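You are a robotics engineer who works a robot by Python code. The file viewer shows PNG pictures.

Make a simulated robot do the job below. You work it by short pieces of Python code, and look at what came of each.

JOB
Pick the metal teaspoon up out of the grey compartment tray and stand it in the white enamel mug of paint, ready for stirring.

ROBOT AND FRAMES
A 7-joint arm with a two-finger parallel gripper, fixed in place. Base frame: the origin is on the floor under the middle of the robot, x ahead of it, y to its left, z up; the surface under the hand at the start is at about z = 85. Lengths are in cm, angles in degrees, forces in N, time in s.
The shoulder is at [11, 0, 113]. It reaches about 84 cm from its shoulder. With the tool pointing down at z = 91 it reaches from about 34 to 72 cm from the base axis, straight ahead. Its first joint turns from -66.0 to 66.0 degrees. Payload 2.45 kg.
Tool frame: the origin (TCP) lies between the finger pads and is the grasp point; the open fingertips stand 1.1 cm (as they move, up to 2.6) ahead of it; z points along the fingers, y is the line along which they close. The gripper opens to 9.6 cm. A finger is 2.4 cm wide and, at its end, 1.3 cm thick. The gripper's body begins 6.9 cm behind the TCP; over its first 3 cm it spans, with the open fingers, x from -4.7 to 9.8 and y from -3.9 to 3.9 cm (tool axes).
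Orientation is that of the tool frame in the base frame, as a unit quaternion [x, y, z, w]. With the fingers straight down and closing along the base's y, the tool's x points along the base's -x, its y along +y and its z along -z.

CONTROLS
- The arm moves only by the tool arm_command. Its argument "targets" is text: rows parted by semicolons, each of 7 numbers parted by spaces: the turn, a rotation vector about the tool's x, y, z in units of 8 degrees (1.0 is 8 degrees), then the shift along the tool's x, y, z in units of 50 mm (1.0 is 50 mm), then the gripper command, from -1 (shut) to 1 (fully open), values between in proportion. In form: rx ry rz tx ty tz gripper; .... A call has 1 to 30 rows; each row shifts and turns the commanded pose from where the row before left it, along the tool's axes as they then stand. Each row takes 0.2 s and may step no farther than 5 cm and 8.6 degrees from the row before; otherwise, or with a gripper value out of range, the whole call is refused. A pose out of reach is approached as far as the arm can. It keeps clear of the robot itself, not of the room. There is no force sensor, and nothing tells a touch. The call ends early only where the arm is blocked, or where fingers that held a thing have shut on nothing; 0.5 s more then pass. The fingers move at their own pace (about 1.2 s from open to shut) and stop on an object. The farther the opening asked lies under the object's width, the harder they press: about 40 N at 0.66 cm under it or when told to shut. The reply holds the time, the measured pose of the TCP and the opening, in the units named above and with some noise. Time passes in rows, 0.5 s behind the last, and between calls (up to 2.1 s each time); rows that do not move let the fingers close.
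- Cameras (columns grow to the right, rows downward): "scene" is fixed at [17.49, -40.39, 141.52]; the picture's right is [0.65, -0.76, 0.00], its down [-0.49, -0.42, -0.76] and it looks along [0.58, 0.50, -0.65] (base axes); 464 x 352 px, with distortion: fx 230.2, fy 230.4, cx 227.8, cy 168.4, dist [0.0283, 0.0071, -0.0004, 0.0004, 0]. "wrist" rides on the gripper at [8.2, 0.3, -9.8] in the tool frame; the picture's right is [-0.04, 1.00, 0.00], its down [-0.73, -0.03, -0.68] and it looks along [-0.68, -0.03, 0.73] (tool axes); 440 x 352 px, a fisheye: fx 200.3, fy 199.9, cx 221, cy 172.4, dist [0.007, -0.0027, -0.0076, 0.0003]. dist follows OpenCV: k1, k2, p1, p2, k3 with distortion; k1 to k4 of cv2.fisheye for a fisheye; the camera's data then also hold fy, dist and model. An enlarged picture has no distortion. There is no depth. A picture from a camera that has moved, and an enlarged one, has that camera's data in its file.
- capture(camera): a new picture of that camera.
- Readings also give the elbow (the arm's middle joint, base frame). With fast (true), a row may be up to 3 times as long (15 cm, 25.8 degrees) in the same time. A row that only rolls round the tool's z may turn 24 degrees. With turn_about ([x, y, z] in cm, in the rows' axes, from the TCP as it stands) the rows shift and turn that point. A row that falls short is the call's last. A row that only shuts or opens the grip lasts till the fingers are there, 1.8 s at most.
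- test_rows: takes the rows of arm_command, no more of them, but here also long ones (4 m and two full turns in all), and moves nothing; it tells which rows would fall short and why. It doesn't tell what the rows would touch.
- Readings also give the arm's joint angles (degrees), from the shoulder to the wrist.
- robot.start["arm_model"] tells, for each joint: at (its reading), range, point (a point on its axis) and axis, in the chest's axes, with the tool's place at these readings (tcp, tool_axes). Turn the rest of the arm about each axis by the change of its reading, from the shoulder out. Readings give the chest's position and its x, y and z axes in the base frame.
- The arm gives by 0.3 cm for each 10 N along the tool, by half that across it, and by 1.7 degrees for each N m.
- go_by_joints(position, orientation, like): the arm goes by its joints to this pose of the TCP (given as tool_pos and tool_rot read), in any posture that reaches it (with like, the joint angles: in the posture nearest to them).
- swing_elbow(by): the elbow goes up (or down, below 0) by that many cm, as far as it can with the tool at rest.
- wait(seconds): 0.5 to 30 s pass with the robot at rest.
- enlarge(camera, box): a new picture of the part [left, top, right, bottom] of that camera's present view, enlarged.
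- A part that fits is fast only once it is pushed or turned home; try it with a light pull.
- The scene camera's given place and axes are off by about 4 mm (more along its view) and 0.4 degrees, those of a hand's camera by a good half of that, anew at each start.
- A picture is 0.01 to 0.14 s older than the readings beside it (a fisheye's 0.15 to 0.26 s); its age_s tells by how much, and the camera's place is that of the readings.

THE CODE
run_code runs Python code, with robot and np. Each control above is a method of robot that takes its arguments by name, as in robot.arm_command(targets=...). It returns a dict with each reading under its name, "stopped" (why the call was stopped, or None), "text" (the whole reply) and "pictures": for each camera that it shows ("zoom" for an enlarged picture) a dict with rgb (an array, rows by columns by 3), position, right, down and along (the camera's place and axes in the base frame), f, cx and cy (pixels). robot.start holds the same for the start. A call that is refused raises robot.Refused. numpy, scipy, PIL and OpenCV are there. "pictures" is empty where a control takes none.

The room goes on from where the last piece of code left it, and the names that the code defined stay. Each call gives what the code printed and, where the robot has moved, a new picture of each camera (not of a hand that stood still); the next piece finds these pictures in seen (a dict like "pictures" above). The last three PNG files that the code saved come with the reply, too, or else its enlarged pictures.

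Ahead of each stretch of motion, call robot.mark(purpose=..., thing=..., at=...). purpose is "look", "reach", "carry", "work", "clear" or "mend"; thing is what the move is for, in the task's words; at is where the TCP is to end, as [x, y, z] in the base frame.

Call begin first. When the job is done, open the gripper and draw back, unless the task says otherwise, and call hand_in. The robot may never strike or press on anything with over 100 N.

Request:
begin()

```text
The code runs in /workdir/runs/start0.
time_s: 0.0
tool_pos: [32.95, -13.37, 121.69]
tool_rot: [-0.001, 1.0, 0.001, 0.0]
opening: 9.61
joint angles: [24.6, -12.3, -5.6, 110.9, -1.2, 81.4, -29.9]
elbow: [7.11, 1.51, 145.01]
chest position: [10.99, 0.03, 113.04]
chest axes: [[1.0, -0.0002, 0.0], [0.0002, 1.0, 0.0], [0.0, 0.0, 1.0]]
at 0 s; pictures: scene, wrist
```

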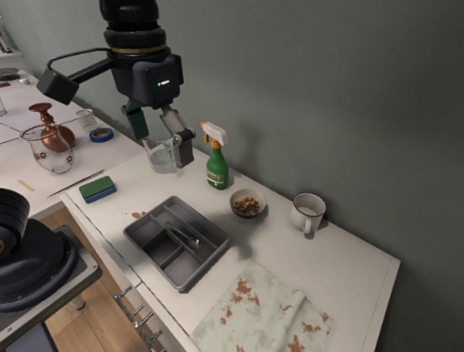

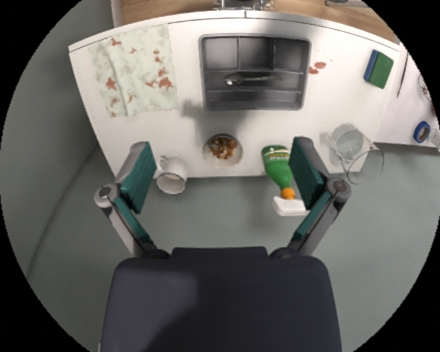

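```python
import json
from PIL import Image
print(robot.start.keys())
print(robot.start["arm_model"])
for k,v in robot.start["pictures"].items():
    print(k,{a:b for a,b in v.items() if a!='rgb'})
r1=robot.enlarge(camera="scene", box=[115,185,240,300])
r2=robot.enlarge(camera="wrist", box=[190,25,320,120])
r3=robot.enlarge(camera="scene", box=[275,180,345,250])
for r in (r1,r2,r3):
    print(r['text'])
    print({a:b for a,b in r['pictures']['zoom'].items() if a!='rgb'}, r['pictures']['zoom']['rgb'].shape)
```

```text
dict_keys(['stopped', 'text', 'time_s', 'tool_pos', 'tool_rot', 'opening', 'joint angles', 'elbow', 'chest position', 'chest axes', 'pictures', 'arm_model'])
{'at': [24.61, -12.33, -5.58, 110.89, -1.18, 81.39, -29.88], 'range': [[-64.0, 64.0], [-84.0, 118.0], [-147.0, 147.0], [2.0, 147.0], [-164.0, 164.0], [-115.0, 115.0], [-172.0, 172.0]], 'point': [[0.0, 0.0, -11.6], [0.0, 0.0, 0.0], [-1.88, 0.86, 9.45], [-3.91, 1.5, 32.09], [4.58, -3.45, 33.41], [21.93, -13.42, 30.38], [21.93, -13.42, 23.88]], 'axis': [[0.0, 0.0, -1.0], [0.4165, 0.9091, 0.0], [-0.1941, 0.0889, 0.9769], [0.5009, 0.8653, 0.0208], [0.8572, -0.4926, -0.1498], [0.4983, 0.867, 0.0003], [0.0001, 0.0003, -1.0]], 'slides': [False, False, False, False, False, False, False], 'tcp': [21.93, -13.42, 8.72], 'tool_axes': [[-1.0, 0.0001, -0.0001], [0.0001, 1.0, 0.0003], [0.0001, 0.0003, -1.0]]}
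scene {'position': array([ 17.49, -40.39, 141.52]), 'right': array([ 0.6541, -0.7564,  0.    ]), 'down': array([-0.4881, -0.4221, -0.7639]), 'along': array([ 0.5779,  0.4997, -0.6453]), 'f': 230.2, 'cx': 227.8, 'cy': 168.4, 'fy': 230.4, 'dist': array([ 0.0283,  0.0071, -0.0004,  0.0004,  0.    ]), 'model': 'radial', 'age_s': 0.034}
wrist {'position': array([ 24.63, -13.12, 131.35]), 'right': array([4.110e-02, 9.992e-01, 1.000e-04]), 'down': array([ 0.7338, -0.0303,  0.6788]), 'along': array([ 0.6782, -0.0279, -0.7344]), 'f': 200.3, 'cx': 221.0, 'cy': 172.4, 'fy': 199.9, 'dist': array([ 0.007 , -0.0027, -0.0076,  0.0003]), 'model': 'fisheye', 'age_s': 0.222}
3.11 times; it has an f, cx and cy of its own
{'position': array([ 17.49, -40.39, 141.52]), 'right': array([ 0.6541, -0.7564,  0.    ]), 'down': array([-0.4881, -0.4221, -0.7639]), 'along': array([ 0.5779,  0.4997, -0.6453]), 'f': 716.7, 'cx': 387.5, 'cy': -51.3, 'age_s': 0.034} (354, 464, 3)
2.51 times; it has an f, cx and cy of its own
{'position': array([ 24.63, -13.12, 131.35]), 'right': array([4.110e-02, 9.992e-01, 1.000e-04]), 'down': array([ 0.7338, -0.0303,  0.6788]), 'along': array([ 0.6782, -0.0279, -0.7344]), 'f': 502.2, 'cx': 96.4, 'cy': 543.7, 'age_s': 0.222} (440, 440, 3)
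5.09 times; it has an f, cx and cy of its own
{'position': array([ 17.49, -40.39, 141.52]), 'right': array([ 0.6541, -0.7564,  0.    ]), 'down': array([-0.4881, -0.4221, -0.7639]), 'along': array([ 0.5779,  0.4997, -0.6453]), 'f': 1171.7, 'cx': -183.5, 'cy': -58.7, 'age_s': 0.034} (354, 464, 3)
at 0 s; pictures: 002_zoom.png, 003_zoom.png, 004_zoom.png
```

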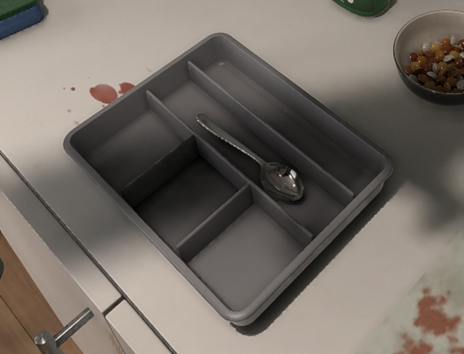

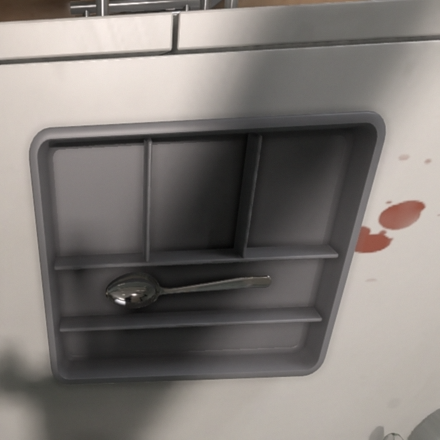

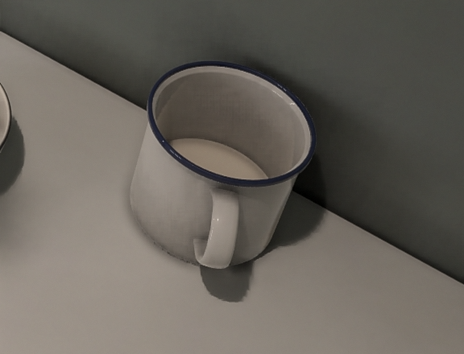

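```python
Z={}
Z['s_tray']=r1['pictures']['zoom'];Z['w_tray']=r2['pictures']['zoom'];Z['s_mug']=r3['pictures']['zoom']
Z['s_sp']=robot.enlarge(camera="scene", box=[155,215,210,260])['pictures']['zoom']
Z['w_sp']=robot.enlarge(camera="wrist", box=[217,55,290,105])['pictures']['zoom']
Z['w_mug']=robot.enlarge(camera="wrist", box=[145,145,205,205])['pictures']['zoom']
import cv2
def save(p,name,s=2):
    im=cv2.resize(np.asarray(p['rgb']).astype(np.uint8),None,fx=s,fy=s,interpolation=cv2.INTER_CUBIC)
    Image.fromarray(im).save(name)
for k in ('s_sp','w_sp','w_mug'):
    save(Z[k],k+'.png'); print(k,{a:b for a,b in Z[k].items() if a in('f','cx','cy')},Z[k]['rgb'].shape)
```

```text
s_sp {'f': 1825.5, 'cx': 590.0, 'cy': -368.2} (354, 464, 3)
w_sp {'f': 1019.6, 'cx': 23.2, 'cy': 753.8} (440, 440, 3)
w_mug {'f': 1365.1, 'cx': 548.7, 'cy': 200.7} (440, 440, 3)
at 0 s; pictures: s_sp.png, w_sp.png, w_mug.png
```

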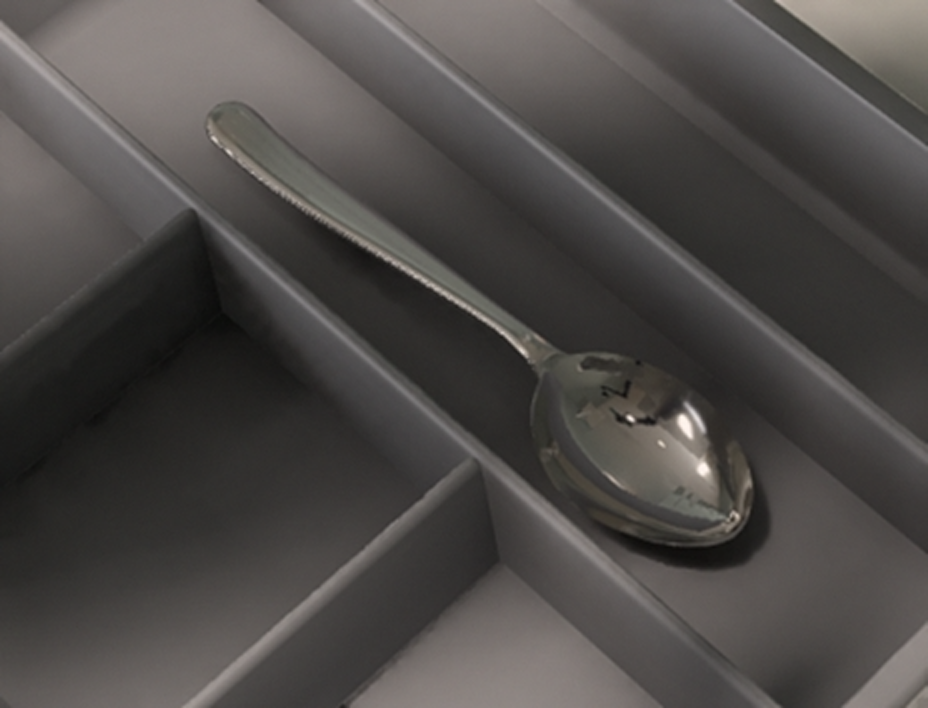

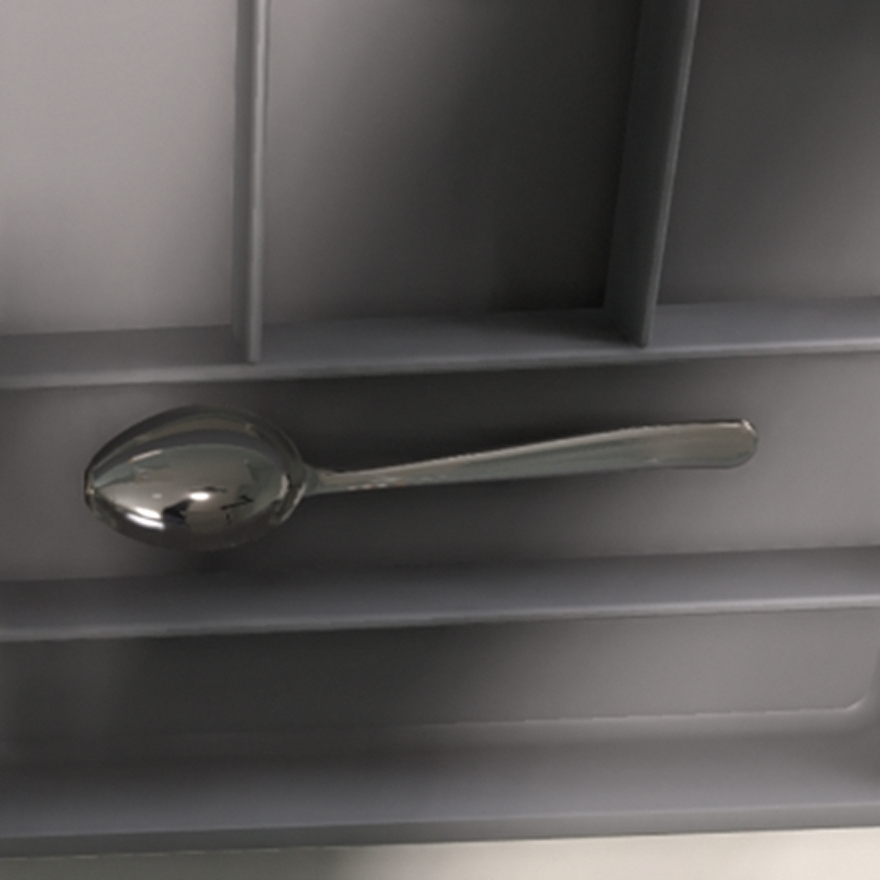

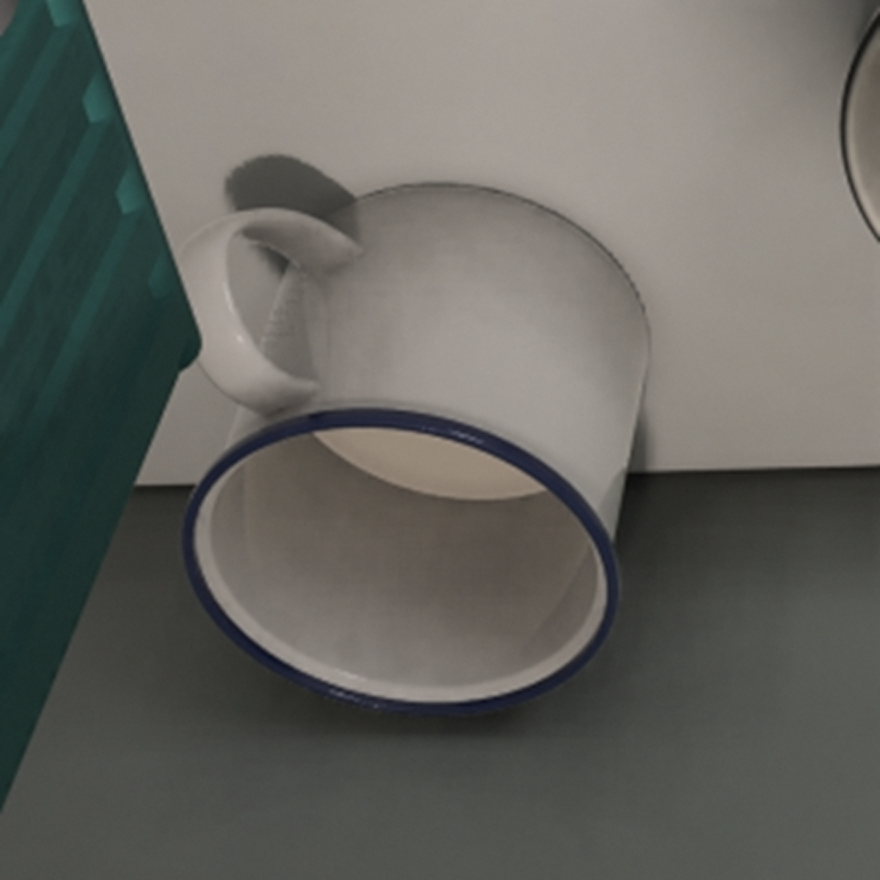

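```python
def ray(p,u,v,s=1):
    u=(u+0.5)/s-0.5; v=(v+0.5)/s-0.5
    d=p['right']*(u-p['cx'])/p['f']+p['down']*(v-p['cy'])/p['f']+p['along']
    return np.array(p['position']),d/np.linalg.norm(d)
def tri(*rays):
    A=np.zeros((3,3));b=np.zeros(3)
    for o,d in rays:
        M=np.eye(3)-np.outer(d,d);A+=M;b+=M@o
    x=np.linalg.solve(A,b)
    return x.round(2),[round(float(np.linalg.norm(np.cross(x-o,d))),2) for o,d in rays]
def onz(r,z):
    o,d=r;return (o+d*(z-o[2])/d[2]).round(2)
def proj(p,X,s=1):
    X=np.atleast_2d(X)-p['position'];z=X@p['along']
    return (np.c_[X@p['right']/z*p['f']+p['cx'],X@p['down']/z*p['f']+p['cy']]+0.5)*s-0.5
S=Z['s_sp'];W=Z['w_sp']
pts={'handle end':((215,110),(757,441)),'neck':((545,358),(312,481)),'tip':((742,528),(86,490)),
'T1 top':((195,210),(646,345)),'T2 top':((476,460),(254,362)),'T1 bot':((221,312),(604,306)),'T2 bot':((498,562),(232,326))}
for k,(a,b) in pts.items(): print(k,tri(ray(S,*a,2),ray(W,*b,2)))
S=Z['s_tray'];W=Z['w_tray']
pts={'d1 +y':((148,91),(337,254)),'d2 +y':((189,62),(321,319)),'d1 -y':((312,236),(56,267)),'d2 -y':((353,195),(60,329)),'stain':((103,93),(402,214)),'gap':((124,298),(175,51))}
for k,(a,b) in pts.items(): print(k,tri(ray(S,*a),ray(W,*b)))
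from scipy.optimize import least_squares
def blue(p):
    im=np.asarray(p['rgb']).astype(int)
    m=(im[...,2]-im[...,0]>12)&(im[...,2]-im[...,1]>10)
    v,u=np.nonzero(m);return np.c_[u,v]
bs=[(Z[k],blue(Z[k])) for k in('s_mug','w_mug')]
def res(q):
    out=[]
    for p,uv in bs:
        d=np.outer((uv[:,0]-p['cx'])/p['f'],p['right'])+np.outer((uv[:,1]-p['cy'])/p['f'],p['down'])+p['along']
        X=p['position']+d*((q[2]-p['position'][2])/d[:,2])[:,None]
        out.append(np.hypot(X[:,0]-q[0],X[:,1]-q[1])-q[3])
    return np.concatenate(out)
q0=np.r_[tri(ray(Z['s_mug'],232,123),ray(Z['w_mug'],400,562,2))[0],4.3]
f=least_squares(res,q0,loss='soft_l1',f_scale=0.2);print(q0,f.x,np.std(f.fun),[len(b[1]) for b in bs])
for uv in [(140,486),(640,472),(870,465)]: print('wall',onz(ray(Z['w_mug'],*uv,2),85))
for uv in [(0,32),(140,107),(300,195),(463,283)]: print('wall s',onz(ray(Z['s_mug'],*uv),85))
for uv in [(370,195),(440,182),(520,198),(600,247),(645,310)]: print('base',onz(ray(Z['w_mug'],*uv,2),85))
```

```text
handle end (array([37.8 ,  1.32, 84.54]), [0.08, 0.08])
neck (array([37.87, -8.13, 85.67]), [0.08, 0.08])
tip (array([ 38.04, -12.84,  85.12]), [0.06, 0.06])
T1 top (array([35.34, -1.91, 86.94]), [0.05, 0.05])
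T2 top (array([35.3 , -9.51, 87.02]), [0.05, 0.05])
T1 bot (array([35.18, -2.21, 84.34]), [0.1, 0.1])
T2 bot (array([35.22, -9.75, 84.3 ]), [0.12, 0.12])
d1 +y (array([35.43,  5.3 , 87.06]), [0.01, 0.01])
d2 +y (array([40.32,  5.38, 86.95]), [0.06, 0.06])
d1 -y (array([ 35.51, -16.8 ,  86.8 ]), [0.0, 0.0])
d2 -y (array([ 40.26, -16.9 ,  86.99]), [0.02, 0.02])
stain (array([33.37, 10.87, 84.21]), [0.11, 0.11])
gap (array([23.3 , -7.65, 83.22]), [0.12, 0.12])
[ 65.56 -29.52  91.43   4.3 ] [ 65.44290838 -29.37866415  91.75603288   4.38823031] 0.08235502196724465 [682, 2734]
wall [ 69.22 -37.77  85.  ]
wall [ 69.24 -25.81  85.  ]
wall [ 69.24 -20.34  85.  ]
wall s [ 69.05 -12.42  85.  ]
wall s [ 69.22 -23.05  85.  ]
wall s [ 69.23 -33.68  85.  ]
wall s [ 69.35 -43.04  85.  ]
base [ 60.7  -30.34  85.  ]
base [ 60.41 -28.76  85.  ]
base [ 60.92 -27.12  85.  ]
base [ 62.35 -25.62  85.  ]
base [ 64.21 -24.91  85.  ]
at 0 s; pictures: none, as the robot has not moved
```

```python
Z['s_f']=robot.enlarge(camera="scene", box=[110,90,210,175])['pictures']['zoom']
Z['s_h']=robot.enlarge(camera="scene", box=[25,0,225,175])['pictures']['zoom']
Z['w_fl']=robot.enlarge(camera="wrist", box=[85,130,185,260])['pictures']['zoom']
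Z['w_fr']=robot.enlarge(camera="wrist", box=[265,125,365,255])['pictures']['zoom']
save(Z['s_f'],'s_f.png');save(Z['s_h'],'s_h.png')
im=np.hstack([cv2.resize(np.asarray(Z[k]['rgb']).astype(np.uint8),None,fx=2,fy=2,interpolation=cv2.INTER_CUBIC) for k in('w_fl','w_fr')])
Image.fromarray(im).save('w_f.png')
```

```text
at 0 s; pictures: s_f.png, s_h.png, w_f.png
```

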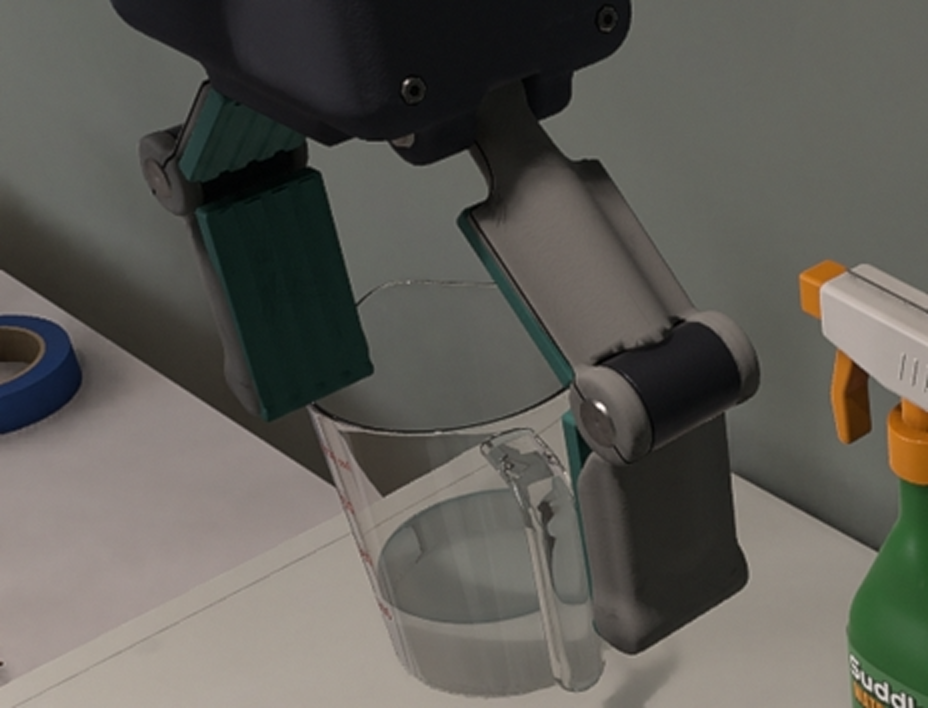

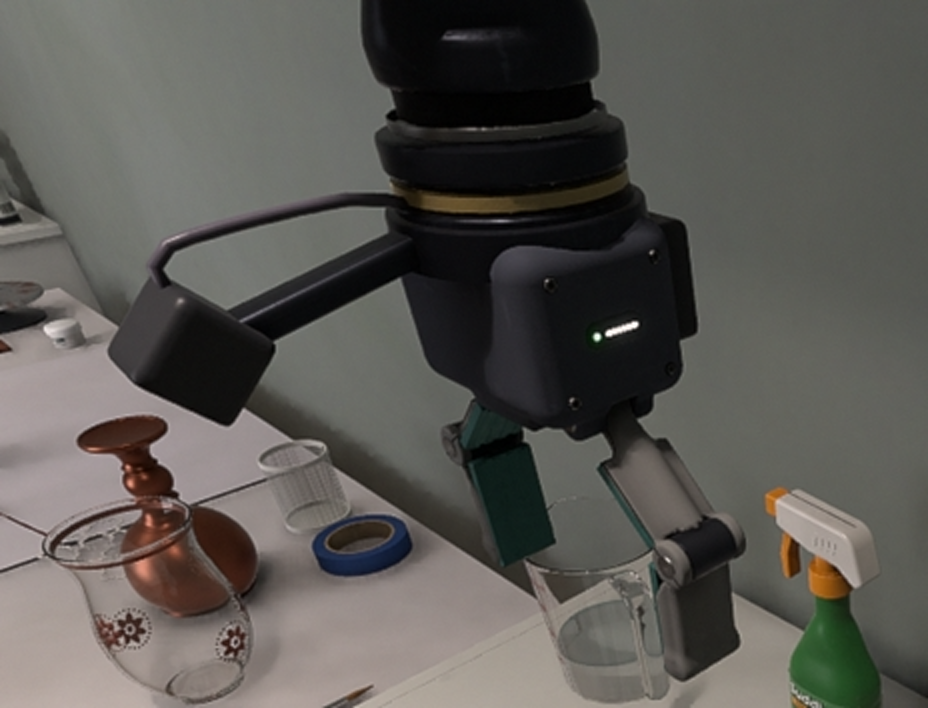

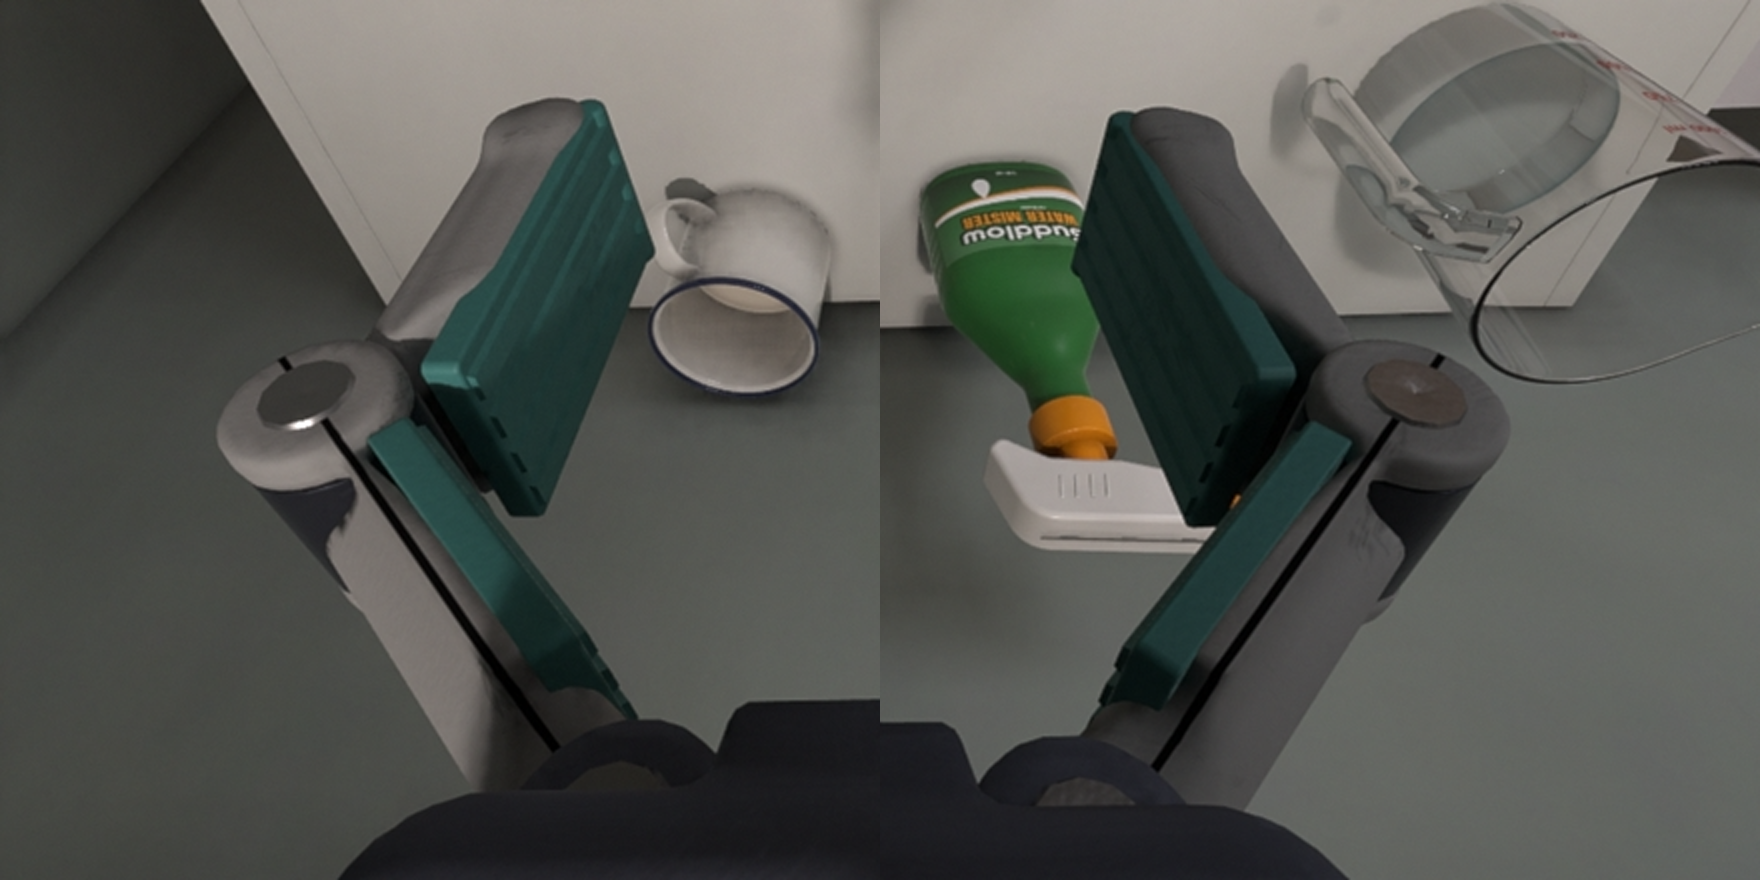

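```python
from scipy.spatial.transform import Rotation as Rot, Slerp
np.set_printoptions(precision=2,suppress=True)
W=Z['w_sp']
for a,b in [((735,420),(735,467)),((660,424),(660,468)),((580,434),(580,474)),((500,447),(500,480)),((420,462),(420,485)),((350,471),(350,490)),((200,405),(200,550))]:
    A=onz(ray(W,*a,2),84.9);B=onz(ray(W,*b,2),84.9);print(A,B,round(B[0]-A[0],2))
print('div1 top',onz(ray(W,440,361,2),87),onz(ray(W,440,373,2),87))
print('div2 bot',onz(ray(W,440,563,2),84.3),'top',onz(ray(W,440,613,2),87),onz(ray(W,440,626,2),87))
R0=Rot.from_quat(robot.start['tool_rot']);P0=np.array(robot.start['tool_pos'])
def tool_ray(p,u,v,s,R,P):
    o,d=ray(p,u,v,s);return R.inv().apply(o-P),R.inv().apply(d)
def onx(r,x):
    o,d=r;return o+d*(x-o[0])/d[0]
for n,uv in {'pad tip':(603,102),'outer tip':(487,125),'pad base':(462,372),'outer base':(378,330),'knuckle c':(306,395),'knuckle out':(218,420)}.items():
    print(n,onx(tool_ray(Z['w_fl'],*uv,2,R0,P0),1.2))
print('far pad tip',onx(tool_ray(Z['w_fl'],654,252,2,R0,P0),-1.2))
for n,uv in {'pad tip':(1112-880,114),'outer tip':(1230-880,130),'pad base':(1255-880,378),'knuckle c':(1415-880,392),'knuckle out':(1508-880,415)}.items():
    print(n,onx(tool_ray(Z['w_fr'],*uv,2,R0,P0),1.2))
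print('far pad tip',onx(tool_ray(Z['w_fr'],1072-880,265,2,R0,P0),-1.2))
# tray outer rim
S=Z['s_tray'];Wt=Z['w_tray']
for k,(a,b) in {'c1':((64,143),(381,117)),'c2':((220,34),(319,370)),'c3':((393,166),(54,377)),'c4':((241,322),(34,133))}.items(): print(k,tri(ray(S,*a),ray(Wt,*b)))

AM=robot.start['arm_model'];CH=np.array(robot.start['chest position'])
def fk(q):
    R=Rot.identity();t=np.zeros(3);pts=[]
    for i in range(7):
        p=np.array(AM['point'][i]);a=np.array(AM['axis'][i]);a=a/np.linalg.norm(a)
        pts.append(R.apply(p)+t+CH)
        Ri=Rot.from_rotvec(a*np.radians(q[i]-AM['at'][i]))
        t=t+R.apply(p-Ri.apply(p));R=R*Ri
    return R.apply(AM['tcp'])+t+CH,R*Rot.from_matrix(np.array(AM['tool_axes']).T),np.array(pts)
def G(w): return float(np.clip(w/4.8-1,-1,1))
def rows_from(P,R,poses):
    out=[]
    for p,r,g in poses:
        rv=(R.inv()*r).as_rotvec(degrees=True)/8; t=R.inv().apply(np.array(p)-P)/5
        out.append(' '.join('%.4f'%x for x in (*rv,*t,g)));P=np.array(p);R=r
    return '; '.join(out)
def Rgrasp(alpha,yaw=0):
    a=np.radians(alpha)
    z=np.array([0,-np.sin(a),-np.cos(a)]);x=np.array([0,-np.cos(a),np.sin(a)]);y=np.cross(z,x)
    return Rot.from_euler('z',yaw,degrees=True)*Rot.from_matrix(np.c_[x,y,z])
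Rg=Rgrasp(30,1);print(Rg.as_matrix())
corner=np.array([-1.2,0,2.6])
Pg=np.array([37.83,-1.7,84.4])-Rg.apply(corner);print(Pg)
print(robot.test_rows(targets=rows_from(P0,R0,[(Pg+[0,1,6],Rg,G(1.6)),(Pg,Rg,G(1.6))]))['text'])
```

```text
[37.36  0.67 84.9 ] [38.27  0.83 84.9 ] 0.91
[37.37 -0.88 84.9 ] [38.23 -0.74 84.9 ] 0.86
[37.5  -2.52 84.9 ] [38.27 -2.41 84.9 ] 0.77
[37.68 -4.16 84.9 ] [38.32 -4.09 84.9 ] 0.64
[37.9  -5.81 84.9 ] [38.35 -5.77 84.9 ] 0.45
[38.02 -7.27 84.9 ] [38.39 -7.25 84.9 ] 0.37
[ 36.62 -10.44  84.9 ] [ 39.47 -10.41  84.9 ] 2.85
div1 top [35.49 -5.9  87.  ] [35.7  -5.88 87.  ]
div2 bot [40.15 -5.1  84.3 ] top [40.27 -5.47 87.  ] [40.54 -5.45 87.  ]
pad tip [ 1.2  -4.99  1.38]
outer tip [ 1.2  -6.28  0.97]
pad base [ 1.2  -5.05 -3.05]
outer base [ 1.2  -6.1  -2.47]
knuckle c [ 1.2  -6.41 -3.28]
knuckle out [ 1.2  -7.07 -3.55]
far pad tip [-1.2  -4.99  1.32]
pad tip [1.2  4.88 1.34]
outer tip [1.2  6.14 0.91]
pad base [ 1.2   4.94 -3.08]
knuckle c [ 1.2   6.25 -3.3 ]
knuckle out [ 1.2  6.9 -3.6]
far pad tip [-1.2   4.86  1.33]
c1 (array([27.17,  5.92, 87.17]), [0.1, 0.1])
c2 (array([45.17,  6.71, 86.18]), [0.09, 0.09])
c3 (array([ 44.36, -17.8 ,  87.39]), [0.02, 0.02])
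c4 (array([ 27.31, -17.56,  86.77]), [0.16, 0.16])
[[ 0.02 -1.    0.01]
 [-0.87 -0.02 -0.5 ]
 [ 0.5   0.   -0.87]]
[37.83 -1.44 87.25]
every row is in reach
at 0 s; pictures: scene, wrist
```

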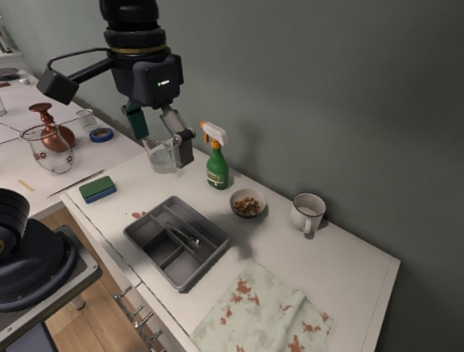

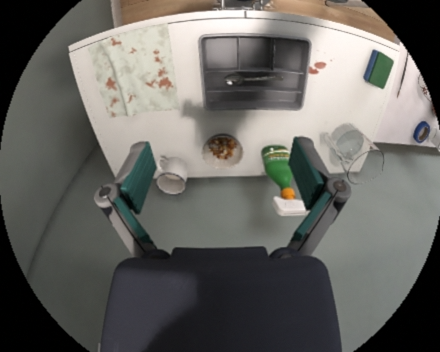

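```python
MUG=np.array([65.44,-29.38,91.76])
def place_pose(alpha,beta,roll,haz,s_tool,tip_tool,tipz=84.7,rr=4.0):
    h=np.array([np.cos(np.radians(haz)),np.sin(np.radians(haz)),0]);b=np.radians(beta)
    up=h*np.sin(b)+np.array([0,0,np.cos(b)])      # tip -> handle
    n=-h*np.cos(b)+np.array([0,0,np.sin(b)])
    n=Rot.from_rotvec(up*np.radians(roll)).apply(n)
    s=np.array(s_tool)/np.linalg.norm(s_tool)     # handle -> tip, tool frame
    nt=np.array([0,0,-1.]);nt=nt-s*(nt@s);nt/=np.linalg.norm(nt)
    R=Rot.from_matrix(np.c_[-up,n,np.cross(-up,n)]@np.c_[s,nt,np.cross(s,nt)].T)
    rimpt=MUG+h*rr;tip=rimpt-up*(MUG[2]-tipz)/up[2]
    return tip-R.apply(tip_tool),R,tip
tip_tool=Rg.inv().apply(np.array([38.04,-12.84,85.12])-Pg);end_tool=Rg.inv().apply(np.array([37.8,1.32,84.54])-Pg)
print(tip_tool,end_tool)
box=np.array([[x,y,z] for x in(-4.7,4.7) for y in(-4.7,4.7) for z in(-6.9,-22)]+[[x,y,z] for x in(6,11.5) for y in(-2,2.3) for z in(-6.9,-13)]+[[x,y,z] for x in(-1.3,1.3) for y in(-3.4,3.4) for z in(-3,-1)]+[[x,y,2.6] for x in(-1.2,1.2) for y in(-2.6,2.6)])
for roll in(0,-20,-35,-50):
    Pm,Rm,tip=place_pose(30,20,roll,90,tip_tool-end_tool,tip_tool)
    B=Rm.apply(box)+Pm
    print(roll,Pm,'z',Rm.apply([0,0,1]),'tip',tip,'maxx',B[:,0].max().round(1),'minz',B[:,2].min().round(1),'turn',np.degrees((Rg.inv()*Rm).magnitude()).round(0))
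    print(robot.test_rows(targets=rows_from(P0,R0,[(Pg+[0,1,6],Rg,G(1.6)),(Pg,Rg,G(1.6)),(Pg+[0,0,10],Rg,-1),(Pm+[0,0,10],Rm,-1),(Pm,Rm,-1)]))['text'])
```

```text
[ 8.81 -0.02  7.55] [-3.75 -0.02  0.97]
0 [ 65.42 -26.52  96.21] z [ 0.    0.67 -0.74] tip [ 65.44 -27.95  84.7 ] maxx 70.1 minz 93.5 turn 72.0
would fall short: row 4, 5 (row 4: the arm is stretched; short by 5.2 cm and 10.0 degrees; no clear posture reaches the last pose from here; it does with the tool turned by [-21.0, -16.0, -14.0] degrees about the base axes)
-20 [ 64.53 -26.37  96.16] z [ 0.3   0.62 -0.72] tip [ 65.44 -27.95  84.7 ] maxx 68.0 minz 93.0 turn 75.0
every row is in reach
-35 [ 63.93 -26.07  96.05] z [ 0.51  0.52 -0.68] tip [ 65.44 -27.95  84.7 ] maxx 67.7 minz 92.2 turn 80.0
every row is in reach
-50 [ 63.44 -25.64  95.89] z [ 0.68  0.38 -0.63] tip [ 65.44 -27.95  84.7 ] maxx 67.3 minz 91.2 turn 86.0
every row is in reach
at 0 s; pictures: scene, wrist
```

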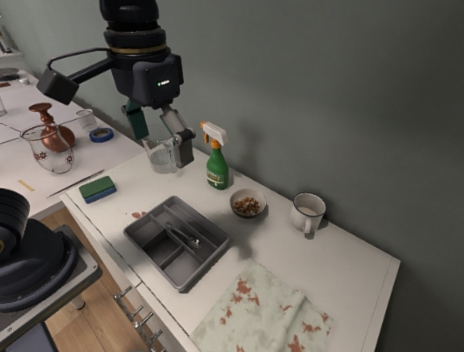

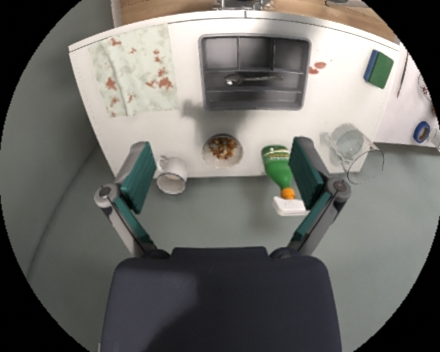

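```python
def ease(n):
    t=np.arange(1,n+1)/n;return 0.5-0.5*np.cos(np.pi*t)
def seg(Pa,Ra,Pb,Rb,n,ga,gb=None):
    gb=ga if gb is None else gb
    sl=Slerp([0,1],Rot.concatenate([Ra,Rb]))
    return [(np.array(Pa)+(np.array(Pb)-Pa)*s,sl(min(s,1)),ga+(gb-ga)*min(1,(i+1)/(0.65*n))) for i,s in enumerate(ease(n))]
cur={'P':P0.copy(),'R':R0}
def run(poses):
    r=robot.arm_command(targets=rows_from(cur['P'],cur['R'],poses))
    cur['P']=np.array(poses[-1][0]);cur['R']=poses[-1][1]
    cur['Pm']=np.array(r['tool_pos']);cur['Rm']=Rot.from_quat(r['tool_rot'])
    print(r['text']);print('stopped',r['stopped'],'err',cur['Pm']-cur['P'],(cur['Rm']*cur['R'].inv()).as_rotvec(degrees=True))
    return r
Ppre=Pg+[0,1.0,5.0]
robot.mark(purpose="reach",thing="metal teaspoon",at=[float(x) for x in Ppre])
r=run(seg(P0,R0,Ppre,Rg,19,1,G(1.5)))
```

```text
time_s: 4.1
tool_pos: [37.68, -0.64, 92.28]
tool_rot: [0.687, -0.679, 0.186, 0.181]
opening: 1.5
joint angles: [-10.2, 31.1, 12.2, 135.9, -57.9, 41.6, -15.8]
elbow: [29.44, 3.49, 139.48]
joints allow a turn about the tool's z of: [250.0, -170.0]
chest position: [10.99, 0.03, 113.04]
chest axes: [[1.0, 0.0, 0.0], [0.0, 1.0, 0.0], [0.0, 0.0, 1.0]]
stopped None err [-0.15 -0.2   0.03] [-0.07 -0.22 -0.27]
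at 4 s; pictures: scene, wrist
```

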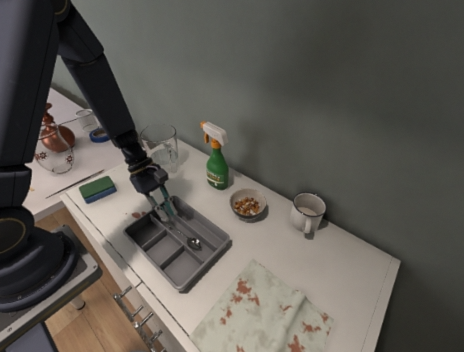

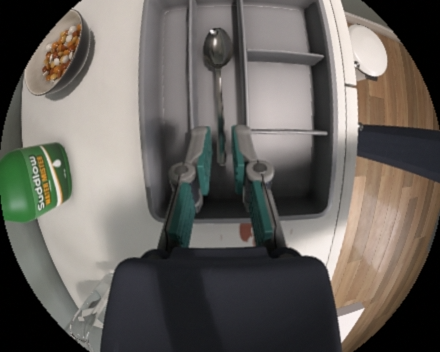

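```python
a=robot.enlarge(camera="wrist", box=[170,105,275,200]);Z['w2a']=a['pictures']['zoom'];print(a.keys())
Z['w2b']=robot.enlarge(camera="wrist", box=[165,20,275,170])['pictures']['zoom']
Z['s2']=robot.enlarge(camera="scene", box=[143,195,207,255])['pictures']['zoom']
for k in('w2a','w2b','s2'):
    save(Z[k],k+'.png',2.5);print(k,{a:b for a,b in Z[k].items() if a!='rgb'})
```

```text
dict_keys(['stopped', 'text', '3.94 times; it has an f, cx and cy of its own', 'pictures'])
w2a {'position': array([ 37.35,  -2.93, 104.92]), 'right': array([-1.  ,  0.02, -0.02]), 'down': array([0.02, 0.97, 0.22]), 'along': array([ 0.03,  0.22, -0.97]), 'f': 789.0, 'cx': 213.4, 'cy': 305.2, 'age_s': 0.236}
w2b {'position': array([ 37.35,  -2.93, 104.92]), 'right': array([-1.  ,  0.02, -0.02]), 'down': array([0.02, 0.97, 0.22]), 'along': array([ 0.03,  0.22, -0.97]), 'f': 450.7, 'cx': 222.9, 'cy': 445.1, 'age_s': 0.236}
s2 {'position': array([ 17.49, -40.39, 141.52]), 'right': array([ 0.65, -0.76,  0.  ]), 'down': array([-0.49, -0.42, -0.76]), 'along': array([ 0.58,  0.5 , -0.65]), 'f': 1367.2, 'cx': 544.3, 'cy': -157.5, 'age_s': 0.048}
at 4 s; pictures: w2a.png, w2b.png, s2.png
```

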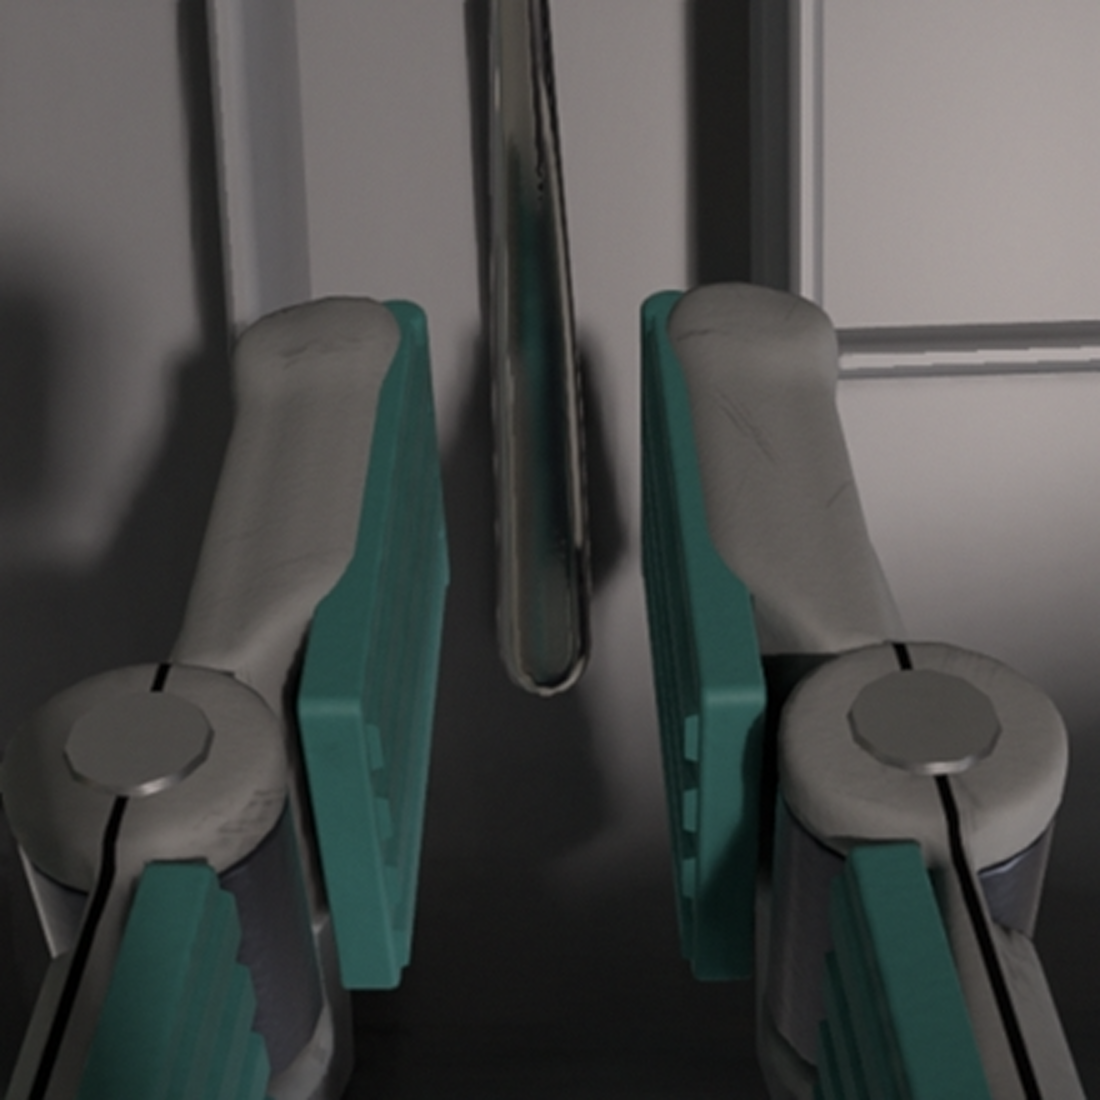

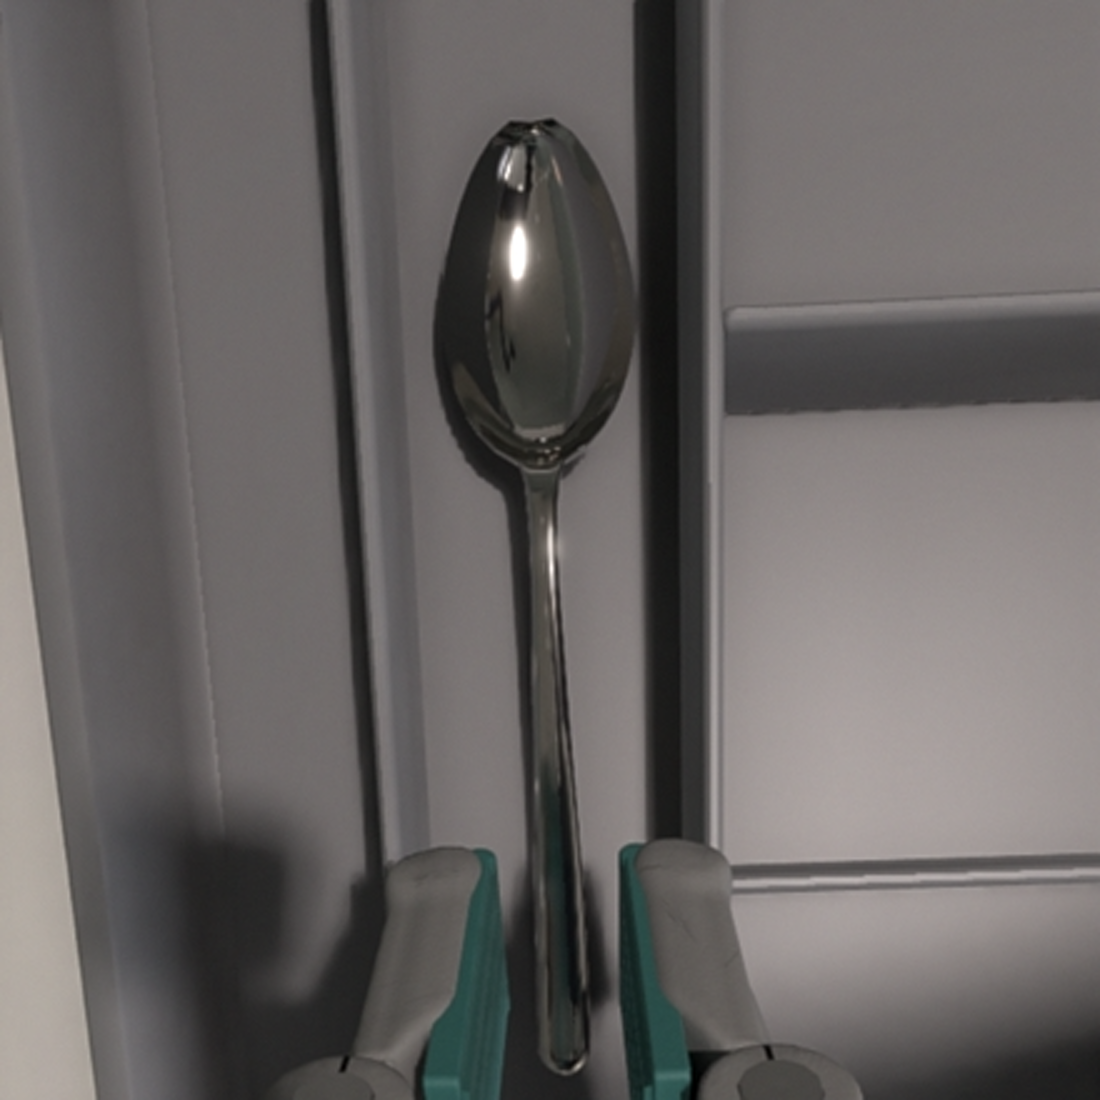

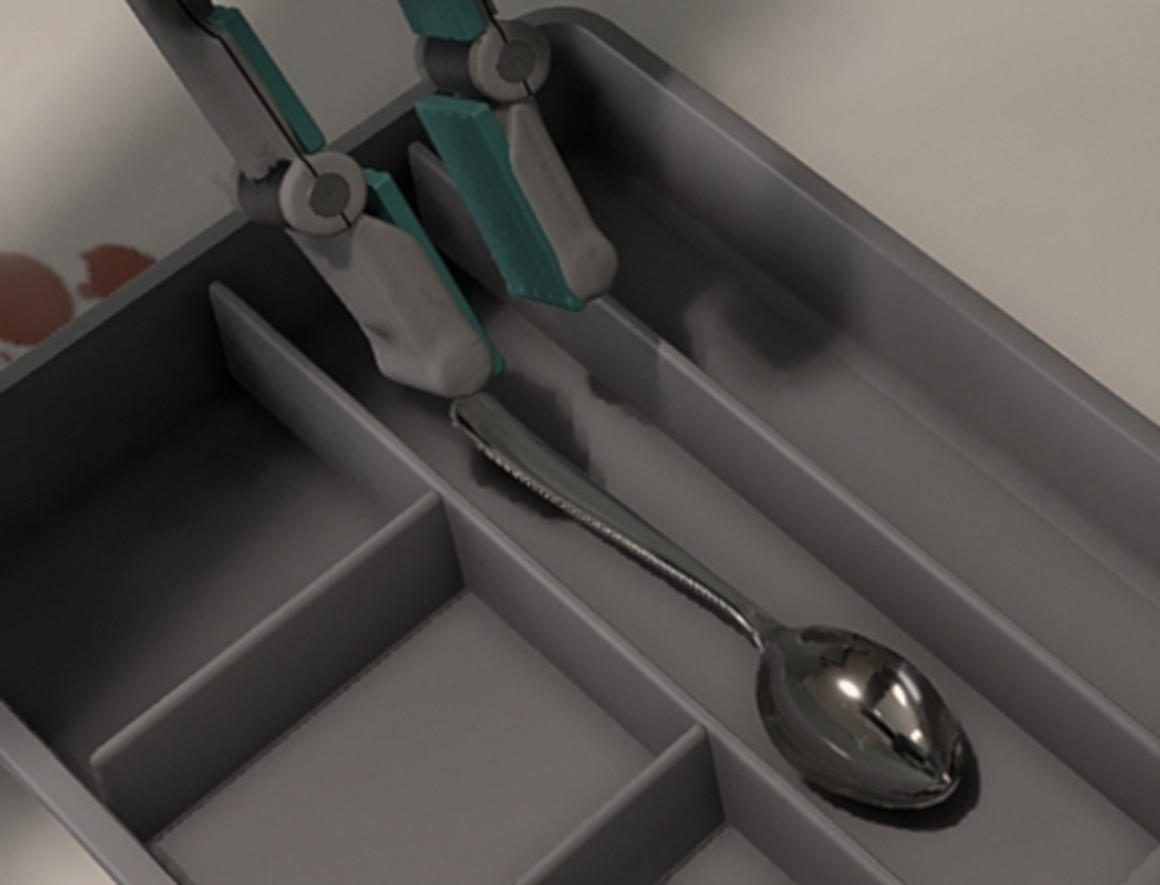

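```python
A=Z['w2a'];B=Z['w2b'];S2=Z['s2'];S=Z['s_sp'];W=Z['w_sp']
Pm_,Rm_=cur['Pm'],cur['Rm']
def show(n,*rs):
    x,e=tri(*rs);print(n,x,e,'tool',Rm_.inv().apply(x-Pm_));return x
show('far pad upper corner',ray(A,422,310,2.5),ray(S2,574,308,2.5))
show('far pad lower corner',ray(A,448,580,2.5),ray(S2,509,292,2.5))
show('near pad upper corner',ray(A,645,300,2.5),ray(S2,503,369,2.5))
show('far knuckle',ray(A,139,736,2.5),ray(S2,515,61,2.5))
show('near knuckle',ray(A,924,717,2.5),ray(S2,329,195,2.5))
show('far pad base',ray(A,360,705,2.5),ray(S2,474,110,2.5))
for n,uv,x in [('far upper',(422,305),1.2),('far lower',(448,582),-1.2),('near upper',(643,297),1.2),('near lower',(642,574),-1.2),('far outer',(234,360),1.0),('near outer',(836,340),1.0),('far kn',(139,736),1.3),('near kn',(924,717),1.3)]:
    t=onx(tool_ray(A,*uv,2.5,Rm_,Pm_),x);print(n,t,Rm_.apply(t)+Pm_)
F={'end':((545,692,A),(215,110),(757,441)),'neck':((541,470,B),(545,358),(312,481)),'tip':((531,120,B),(742,528),(86,490))}
for n,(a,s,w) in F.items():
    ra=ray(a[2],a[0],a[1],2.5)
    print(n,'w2+s',tri(ra,ray(S,*s,2)),'w2+w',tri(ra,ray(W,*w,2)))
print('T1top',tri(ray(B,728,880,2.5),ray(S2,433,496,2.5)),tri(ray(B,728,880,2.5),ray(W,646,345,2)))
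print('T2top',tri(ray(B,727,314,2.5),ray(S2,697,728,2.5)),tri(ray(B,727,314,2.5),ray(W,254,362,2)))
for z in(84.3,84.8):
  for v,u1,u2 in[(640,499,590),(500,496,588),(350,492,578),(200,490,566),(20,490,552)]:
    a=onz(ray(A,u1,v,2.5),z);b=onz(ray(A,u2,v,2.5),z);print(z,(a+b)/2,(a-b)[0].round(2))
print('div2 top inner',onz(ray(A,245,280,2.5),87),onz(ray(A,222,10,2.5),87),'bot',onz(ray(A,311,280,2.5),84.3),onz(ray(A,295,10,2.5),84.3))
print('div1 top inner',onz(ray(A,795,280,2.5),87),onz(ray(A,792,10,2.5),87),'bot',onz(ray(A,751,280,2.5),84.3),onz(ray(A,749,10,2.5),84.3))
# line-based: intersect scene ray with the plane through wrist camera and an image line
def plane_hit(p,uv1,uv2,s,r):
    o,d1=ray(p,*uv1,s);_,d2=ray(p,*uv2,s);n=np.cross(d1,d2);o2,d=r
    return o2+d*((o-o2)@n)/(d@n)
for uv in[(300,35),(450,150),(700,350),(920,535)]: print('floor at div2',plane_hit(B,(391,10),(431,840),2.5,ray(S,*uv,2)))
for uv in[(100,578),(440,563),(800,549)]: print('floor at div2 (w)',plane_hit(B,(391,10),(431,840),2.5,ray(W,*uv,2)))
for uv in[(250,110),(290,148),(340,190),(400,240),(460,288),(520,328)]: print('handle far edge',plane_hit(B,(529,620),(539,1040),2.5,ray(S,*uv,2)))
```

```text
far pad upper corner [38.41 -2.95 90.38] [0.07, 0.07] tool [ 1.05 -0.69  2.81]
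far pad lower corner [38.35 -0.83 89.15] [0.09, 0.09] tool [-1.4  -0.66  2.81]
near pad upper corner [36.76 -2.96 90.19] [0.11, 0.11] tool [0.95 0.96 2.96]
far knuckle [39.66 -0.73 94.56] [0.1, 0.1] tool [ 1.24 -1.99 -1.91]
near knuckle [35.47 -0.73 94.47] [0.06, 0.06] tool [ 1.16  2.2  -1.87]
far pad base [38.54 -0.81 94.19] [0.06, 0.06] tool [ 1.11 -0.87 -1.56]
far upper [ 1.2  -0.74  2.69] [38.45 -3.01 90.56]
far lower [-1.2  -0.71  2.59] [38.41 -0.89 89.44]
near upper [1.2  0.83 2.69] [36.89 -3.04 90.55]
near lower [-1.2   0.82  2.61] [36.88 -0.92 89.42]
far outer [ 1.   -2.07  2.37] [39.78 -2.66 90.74]
near outer [1.   2.17 2.35] [35.54 -2.71 90.74]
far kn [ 1.3  -2.07 -1.93] [39.74 -0.77 94.61]
near kn [ 1.3   2.12 -1.97] [35.55 -0.81 94.63]
end w2+s (array([37.65,  0.92, 85.  ]), [0.12, 0.12]) w2+w (array([37.68,  0.9 , 85.43]), [0.14, 0.14])
neck w2+s (array([37.73, -8.54, 86.29]), [0.16, 0.16]) w2+w (array([37.74, -8.35, 86.84]), [0.15, 0.15])
tip w2+s (array([ 37.81, -13.25,  85.91]), [0.12, 0.12]) w2+w (array([ 37.8 , -12.9 ,  86.51]), [0.12, 0.12])
T1top (array([35.05, -2.46, 87.62]), [0.15, 0.15]) (array([35.16, -2.4 , 88.25]), [0.18, 0.18])
T2top (array([35.12, -9.92, 87.7 ]), [0.19, 0.19]) (array([35.22, -9.71, 88.16]), [0.17, 0.17])
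84.3 [37.76  0.42 84.3 ] 0.96
84.3 [37.75 -1.05 84.3 ] 0.96
84.3 [37.79 -2.58 84.3 ] 0.88
84.3 [37.83 -4.06 84.3 ] 0.76
84.3 [37.87 -5.77 84.3 ] 0.61
84.8 [37.75  0.34 84.8 ] 0.94
84.8 [37.75 -1.1  84.8 ] 0.93
84.8 [37.78 -2.59 84.8 ] 0.86
84.8 [37.82 -4.03 84.8 ] 0.74
84.8 [37.85 -5.71 84.8 ] 0.6
div2 top inner [40.29 -3.29 87.  ] [40.37 -5.54 87.  ] bot [40.06 -3.32 84.3 ] [40.1  -5.92 84.3 ]
div1 top inner [35.43 -3.18 87.  ] [35.48 -5.42 87.  ] bot [35.59 -3.23 84.3 ] [35.62 -5.81 84.3 ]
floor at div2 [40.06  1.82 84.11]
floor at div2 [40.01 -2.79 84.59]
floor at div2 [40.   -9.64 84.87]
floor at div2 [ 40.04 -15.    84.65]
floor at div2 (w) [ 40.03 -12.59  84.7 ]
floor at div2 (w) [40.   -5.18 84.77]
floor at div2 (w) [39.94  2.5  85.04]
handle far edge [38.21  0.95 84.36]
handle far edge [38.22 -0.2  84.19]
handle far edge [38.21 -1.69 84.23]
handle far edge [38.21 -3.44 84.3 ]
handle far edge [38.2  -5.16 84.46]
handle far edge [38.18 -6.91 84.94]
at 4 s; pictures: none, as the robot has not moved
```

```python
Z['w2c']=robot.enlarge(camera="wrist", box=[235,30,375,245])['pictures']['zoom']
Z['s3']=robot.enlarge(camera="scene", box=[115,200,195,300])['pictures']['zoom']
for k in('w2c','s3','w_tray'):
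    save(Z[k],k+'.png',3);print(k,{a:np.round(b,4).tolist() for a,b in Z[k].items() if a!='rgb'})
print({a:np.round(b,4).tolist() for a,b in Z['w2a'].items() if a!='rgb'})
```

```text
w2c {'position': [37.35, -2.93, 104.92], 'right': [-0.9995, 0.0215, -0.0215], 'down': [0.0162, 0.9749, 0.2224], 'along': [0.0257, 0.2219, -0.9747], 'f': 261.8, 'cx': 41.8, 'cy': 312.7, 'age_s': 0.236}
s3 {'position': [17.49, -40.39, 141.52], 'right': [0.6542, -0.7563, 0.0], 'down': [-0.488, -0.4222, -0.7639], 'along': [0.5778, 0.4998, -0.6453], 'f': 825.3, 'cx': 491.1, 'cy': -112.6, 'age_s': 0.048}
w_tray {'position': [24.63, -13.12, 131.35], 'right': [0.0411, 0.9992, 0.0001], 'down': [0.7338, -0.0303, 0.6788], 'along': [0.6782, -0.0279, -0.7344], 'f': 502.2, 'cx': 96.4, 'cy': 543.7, 'age_s': 0.222}
{'position': [37.35, -2.93, 104.92], 'right': [-0.9995, 0.0215, -0.0215], 'down': [0.0162, 0.9749, 0.2224], 'along': [0.0257, 0.2219, -0.9747], 'f': 789.0, 'cx': 213.4, 'cy': 305.2, 'age_s': 0.236}
at 4 s; pictures: w2c.png, s3.png, w_tray.png
```

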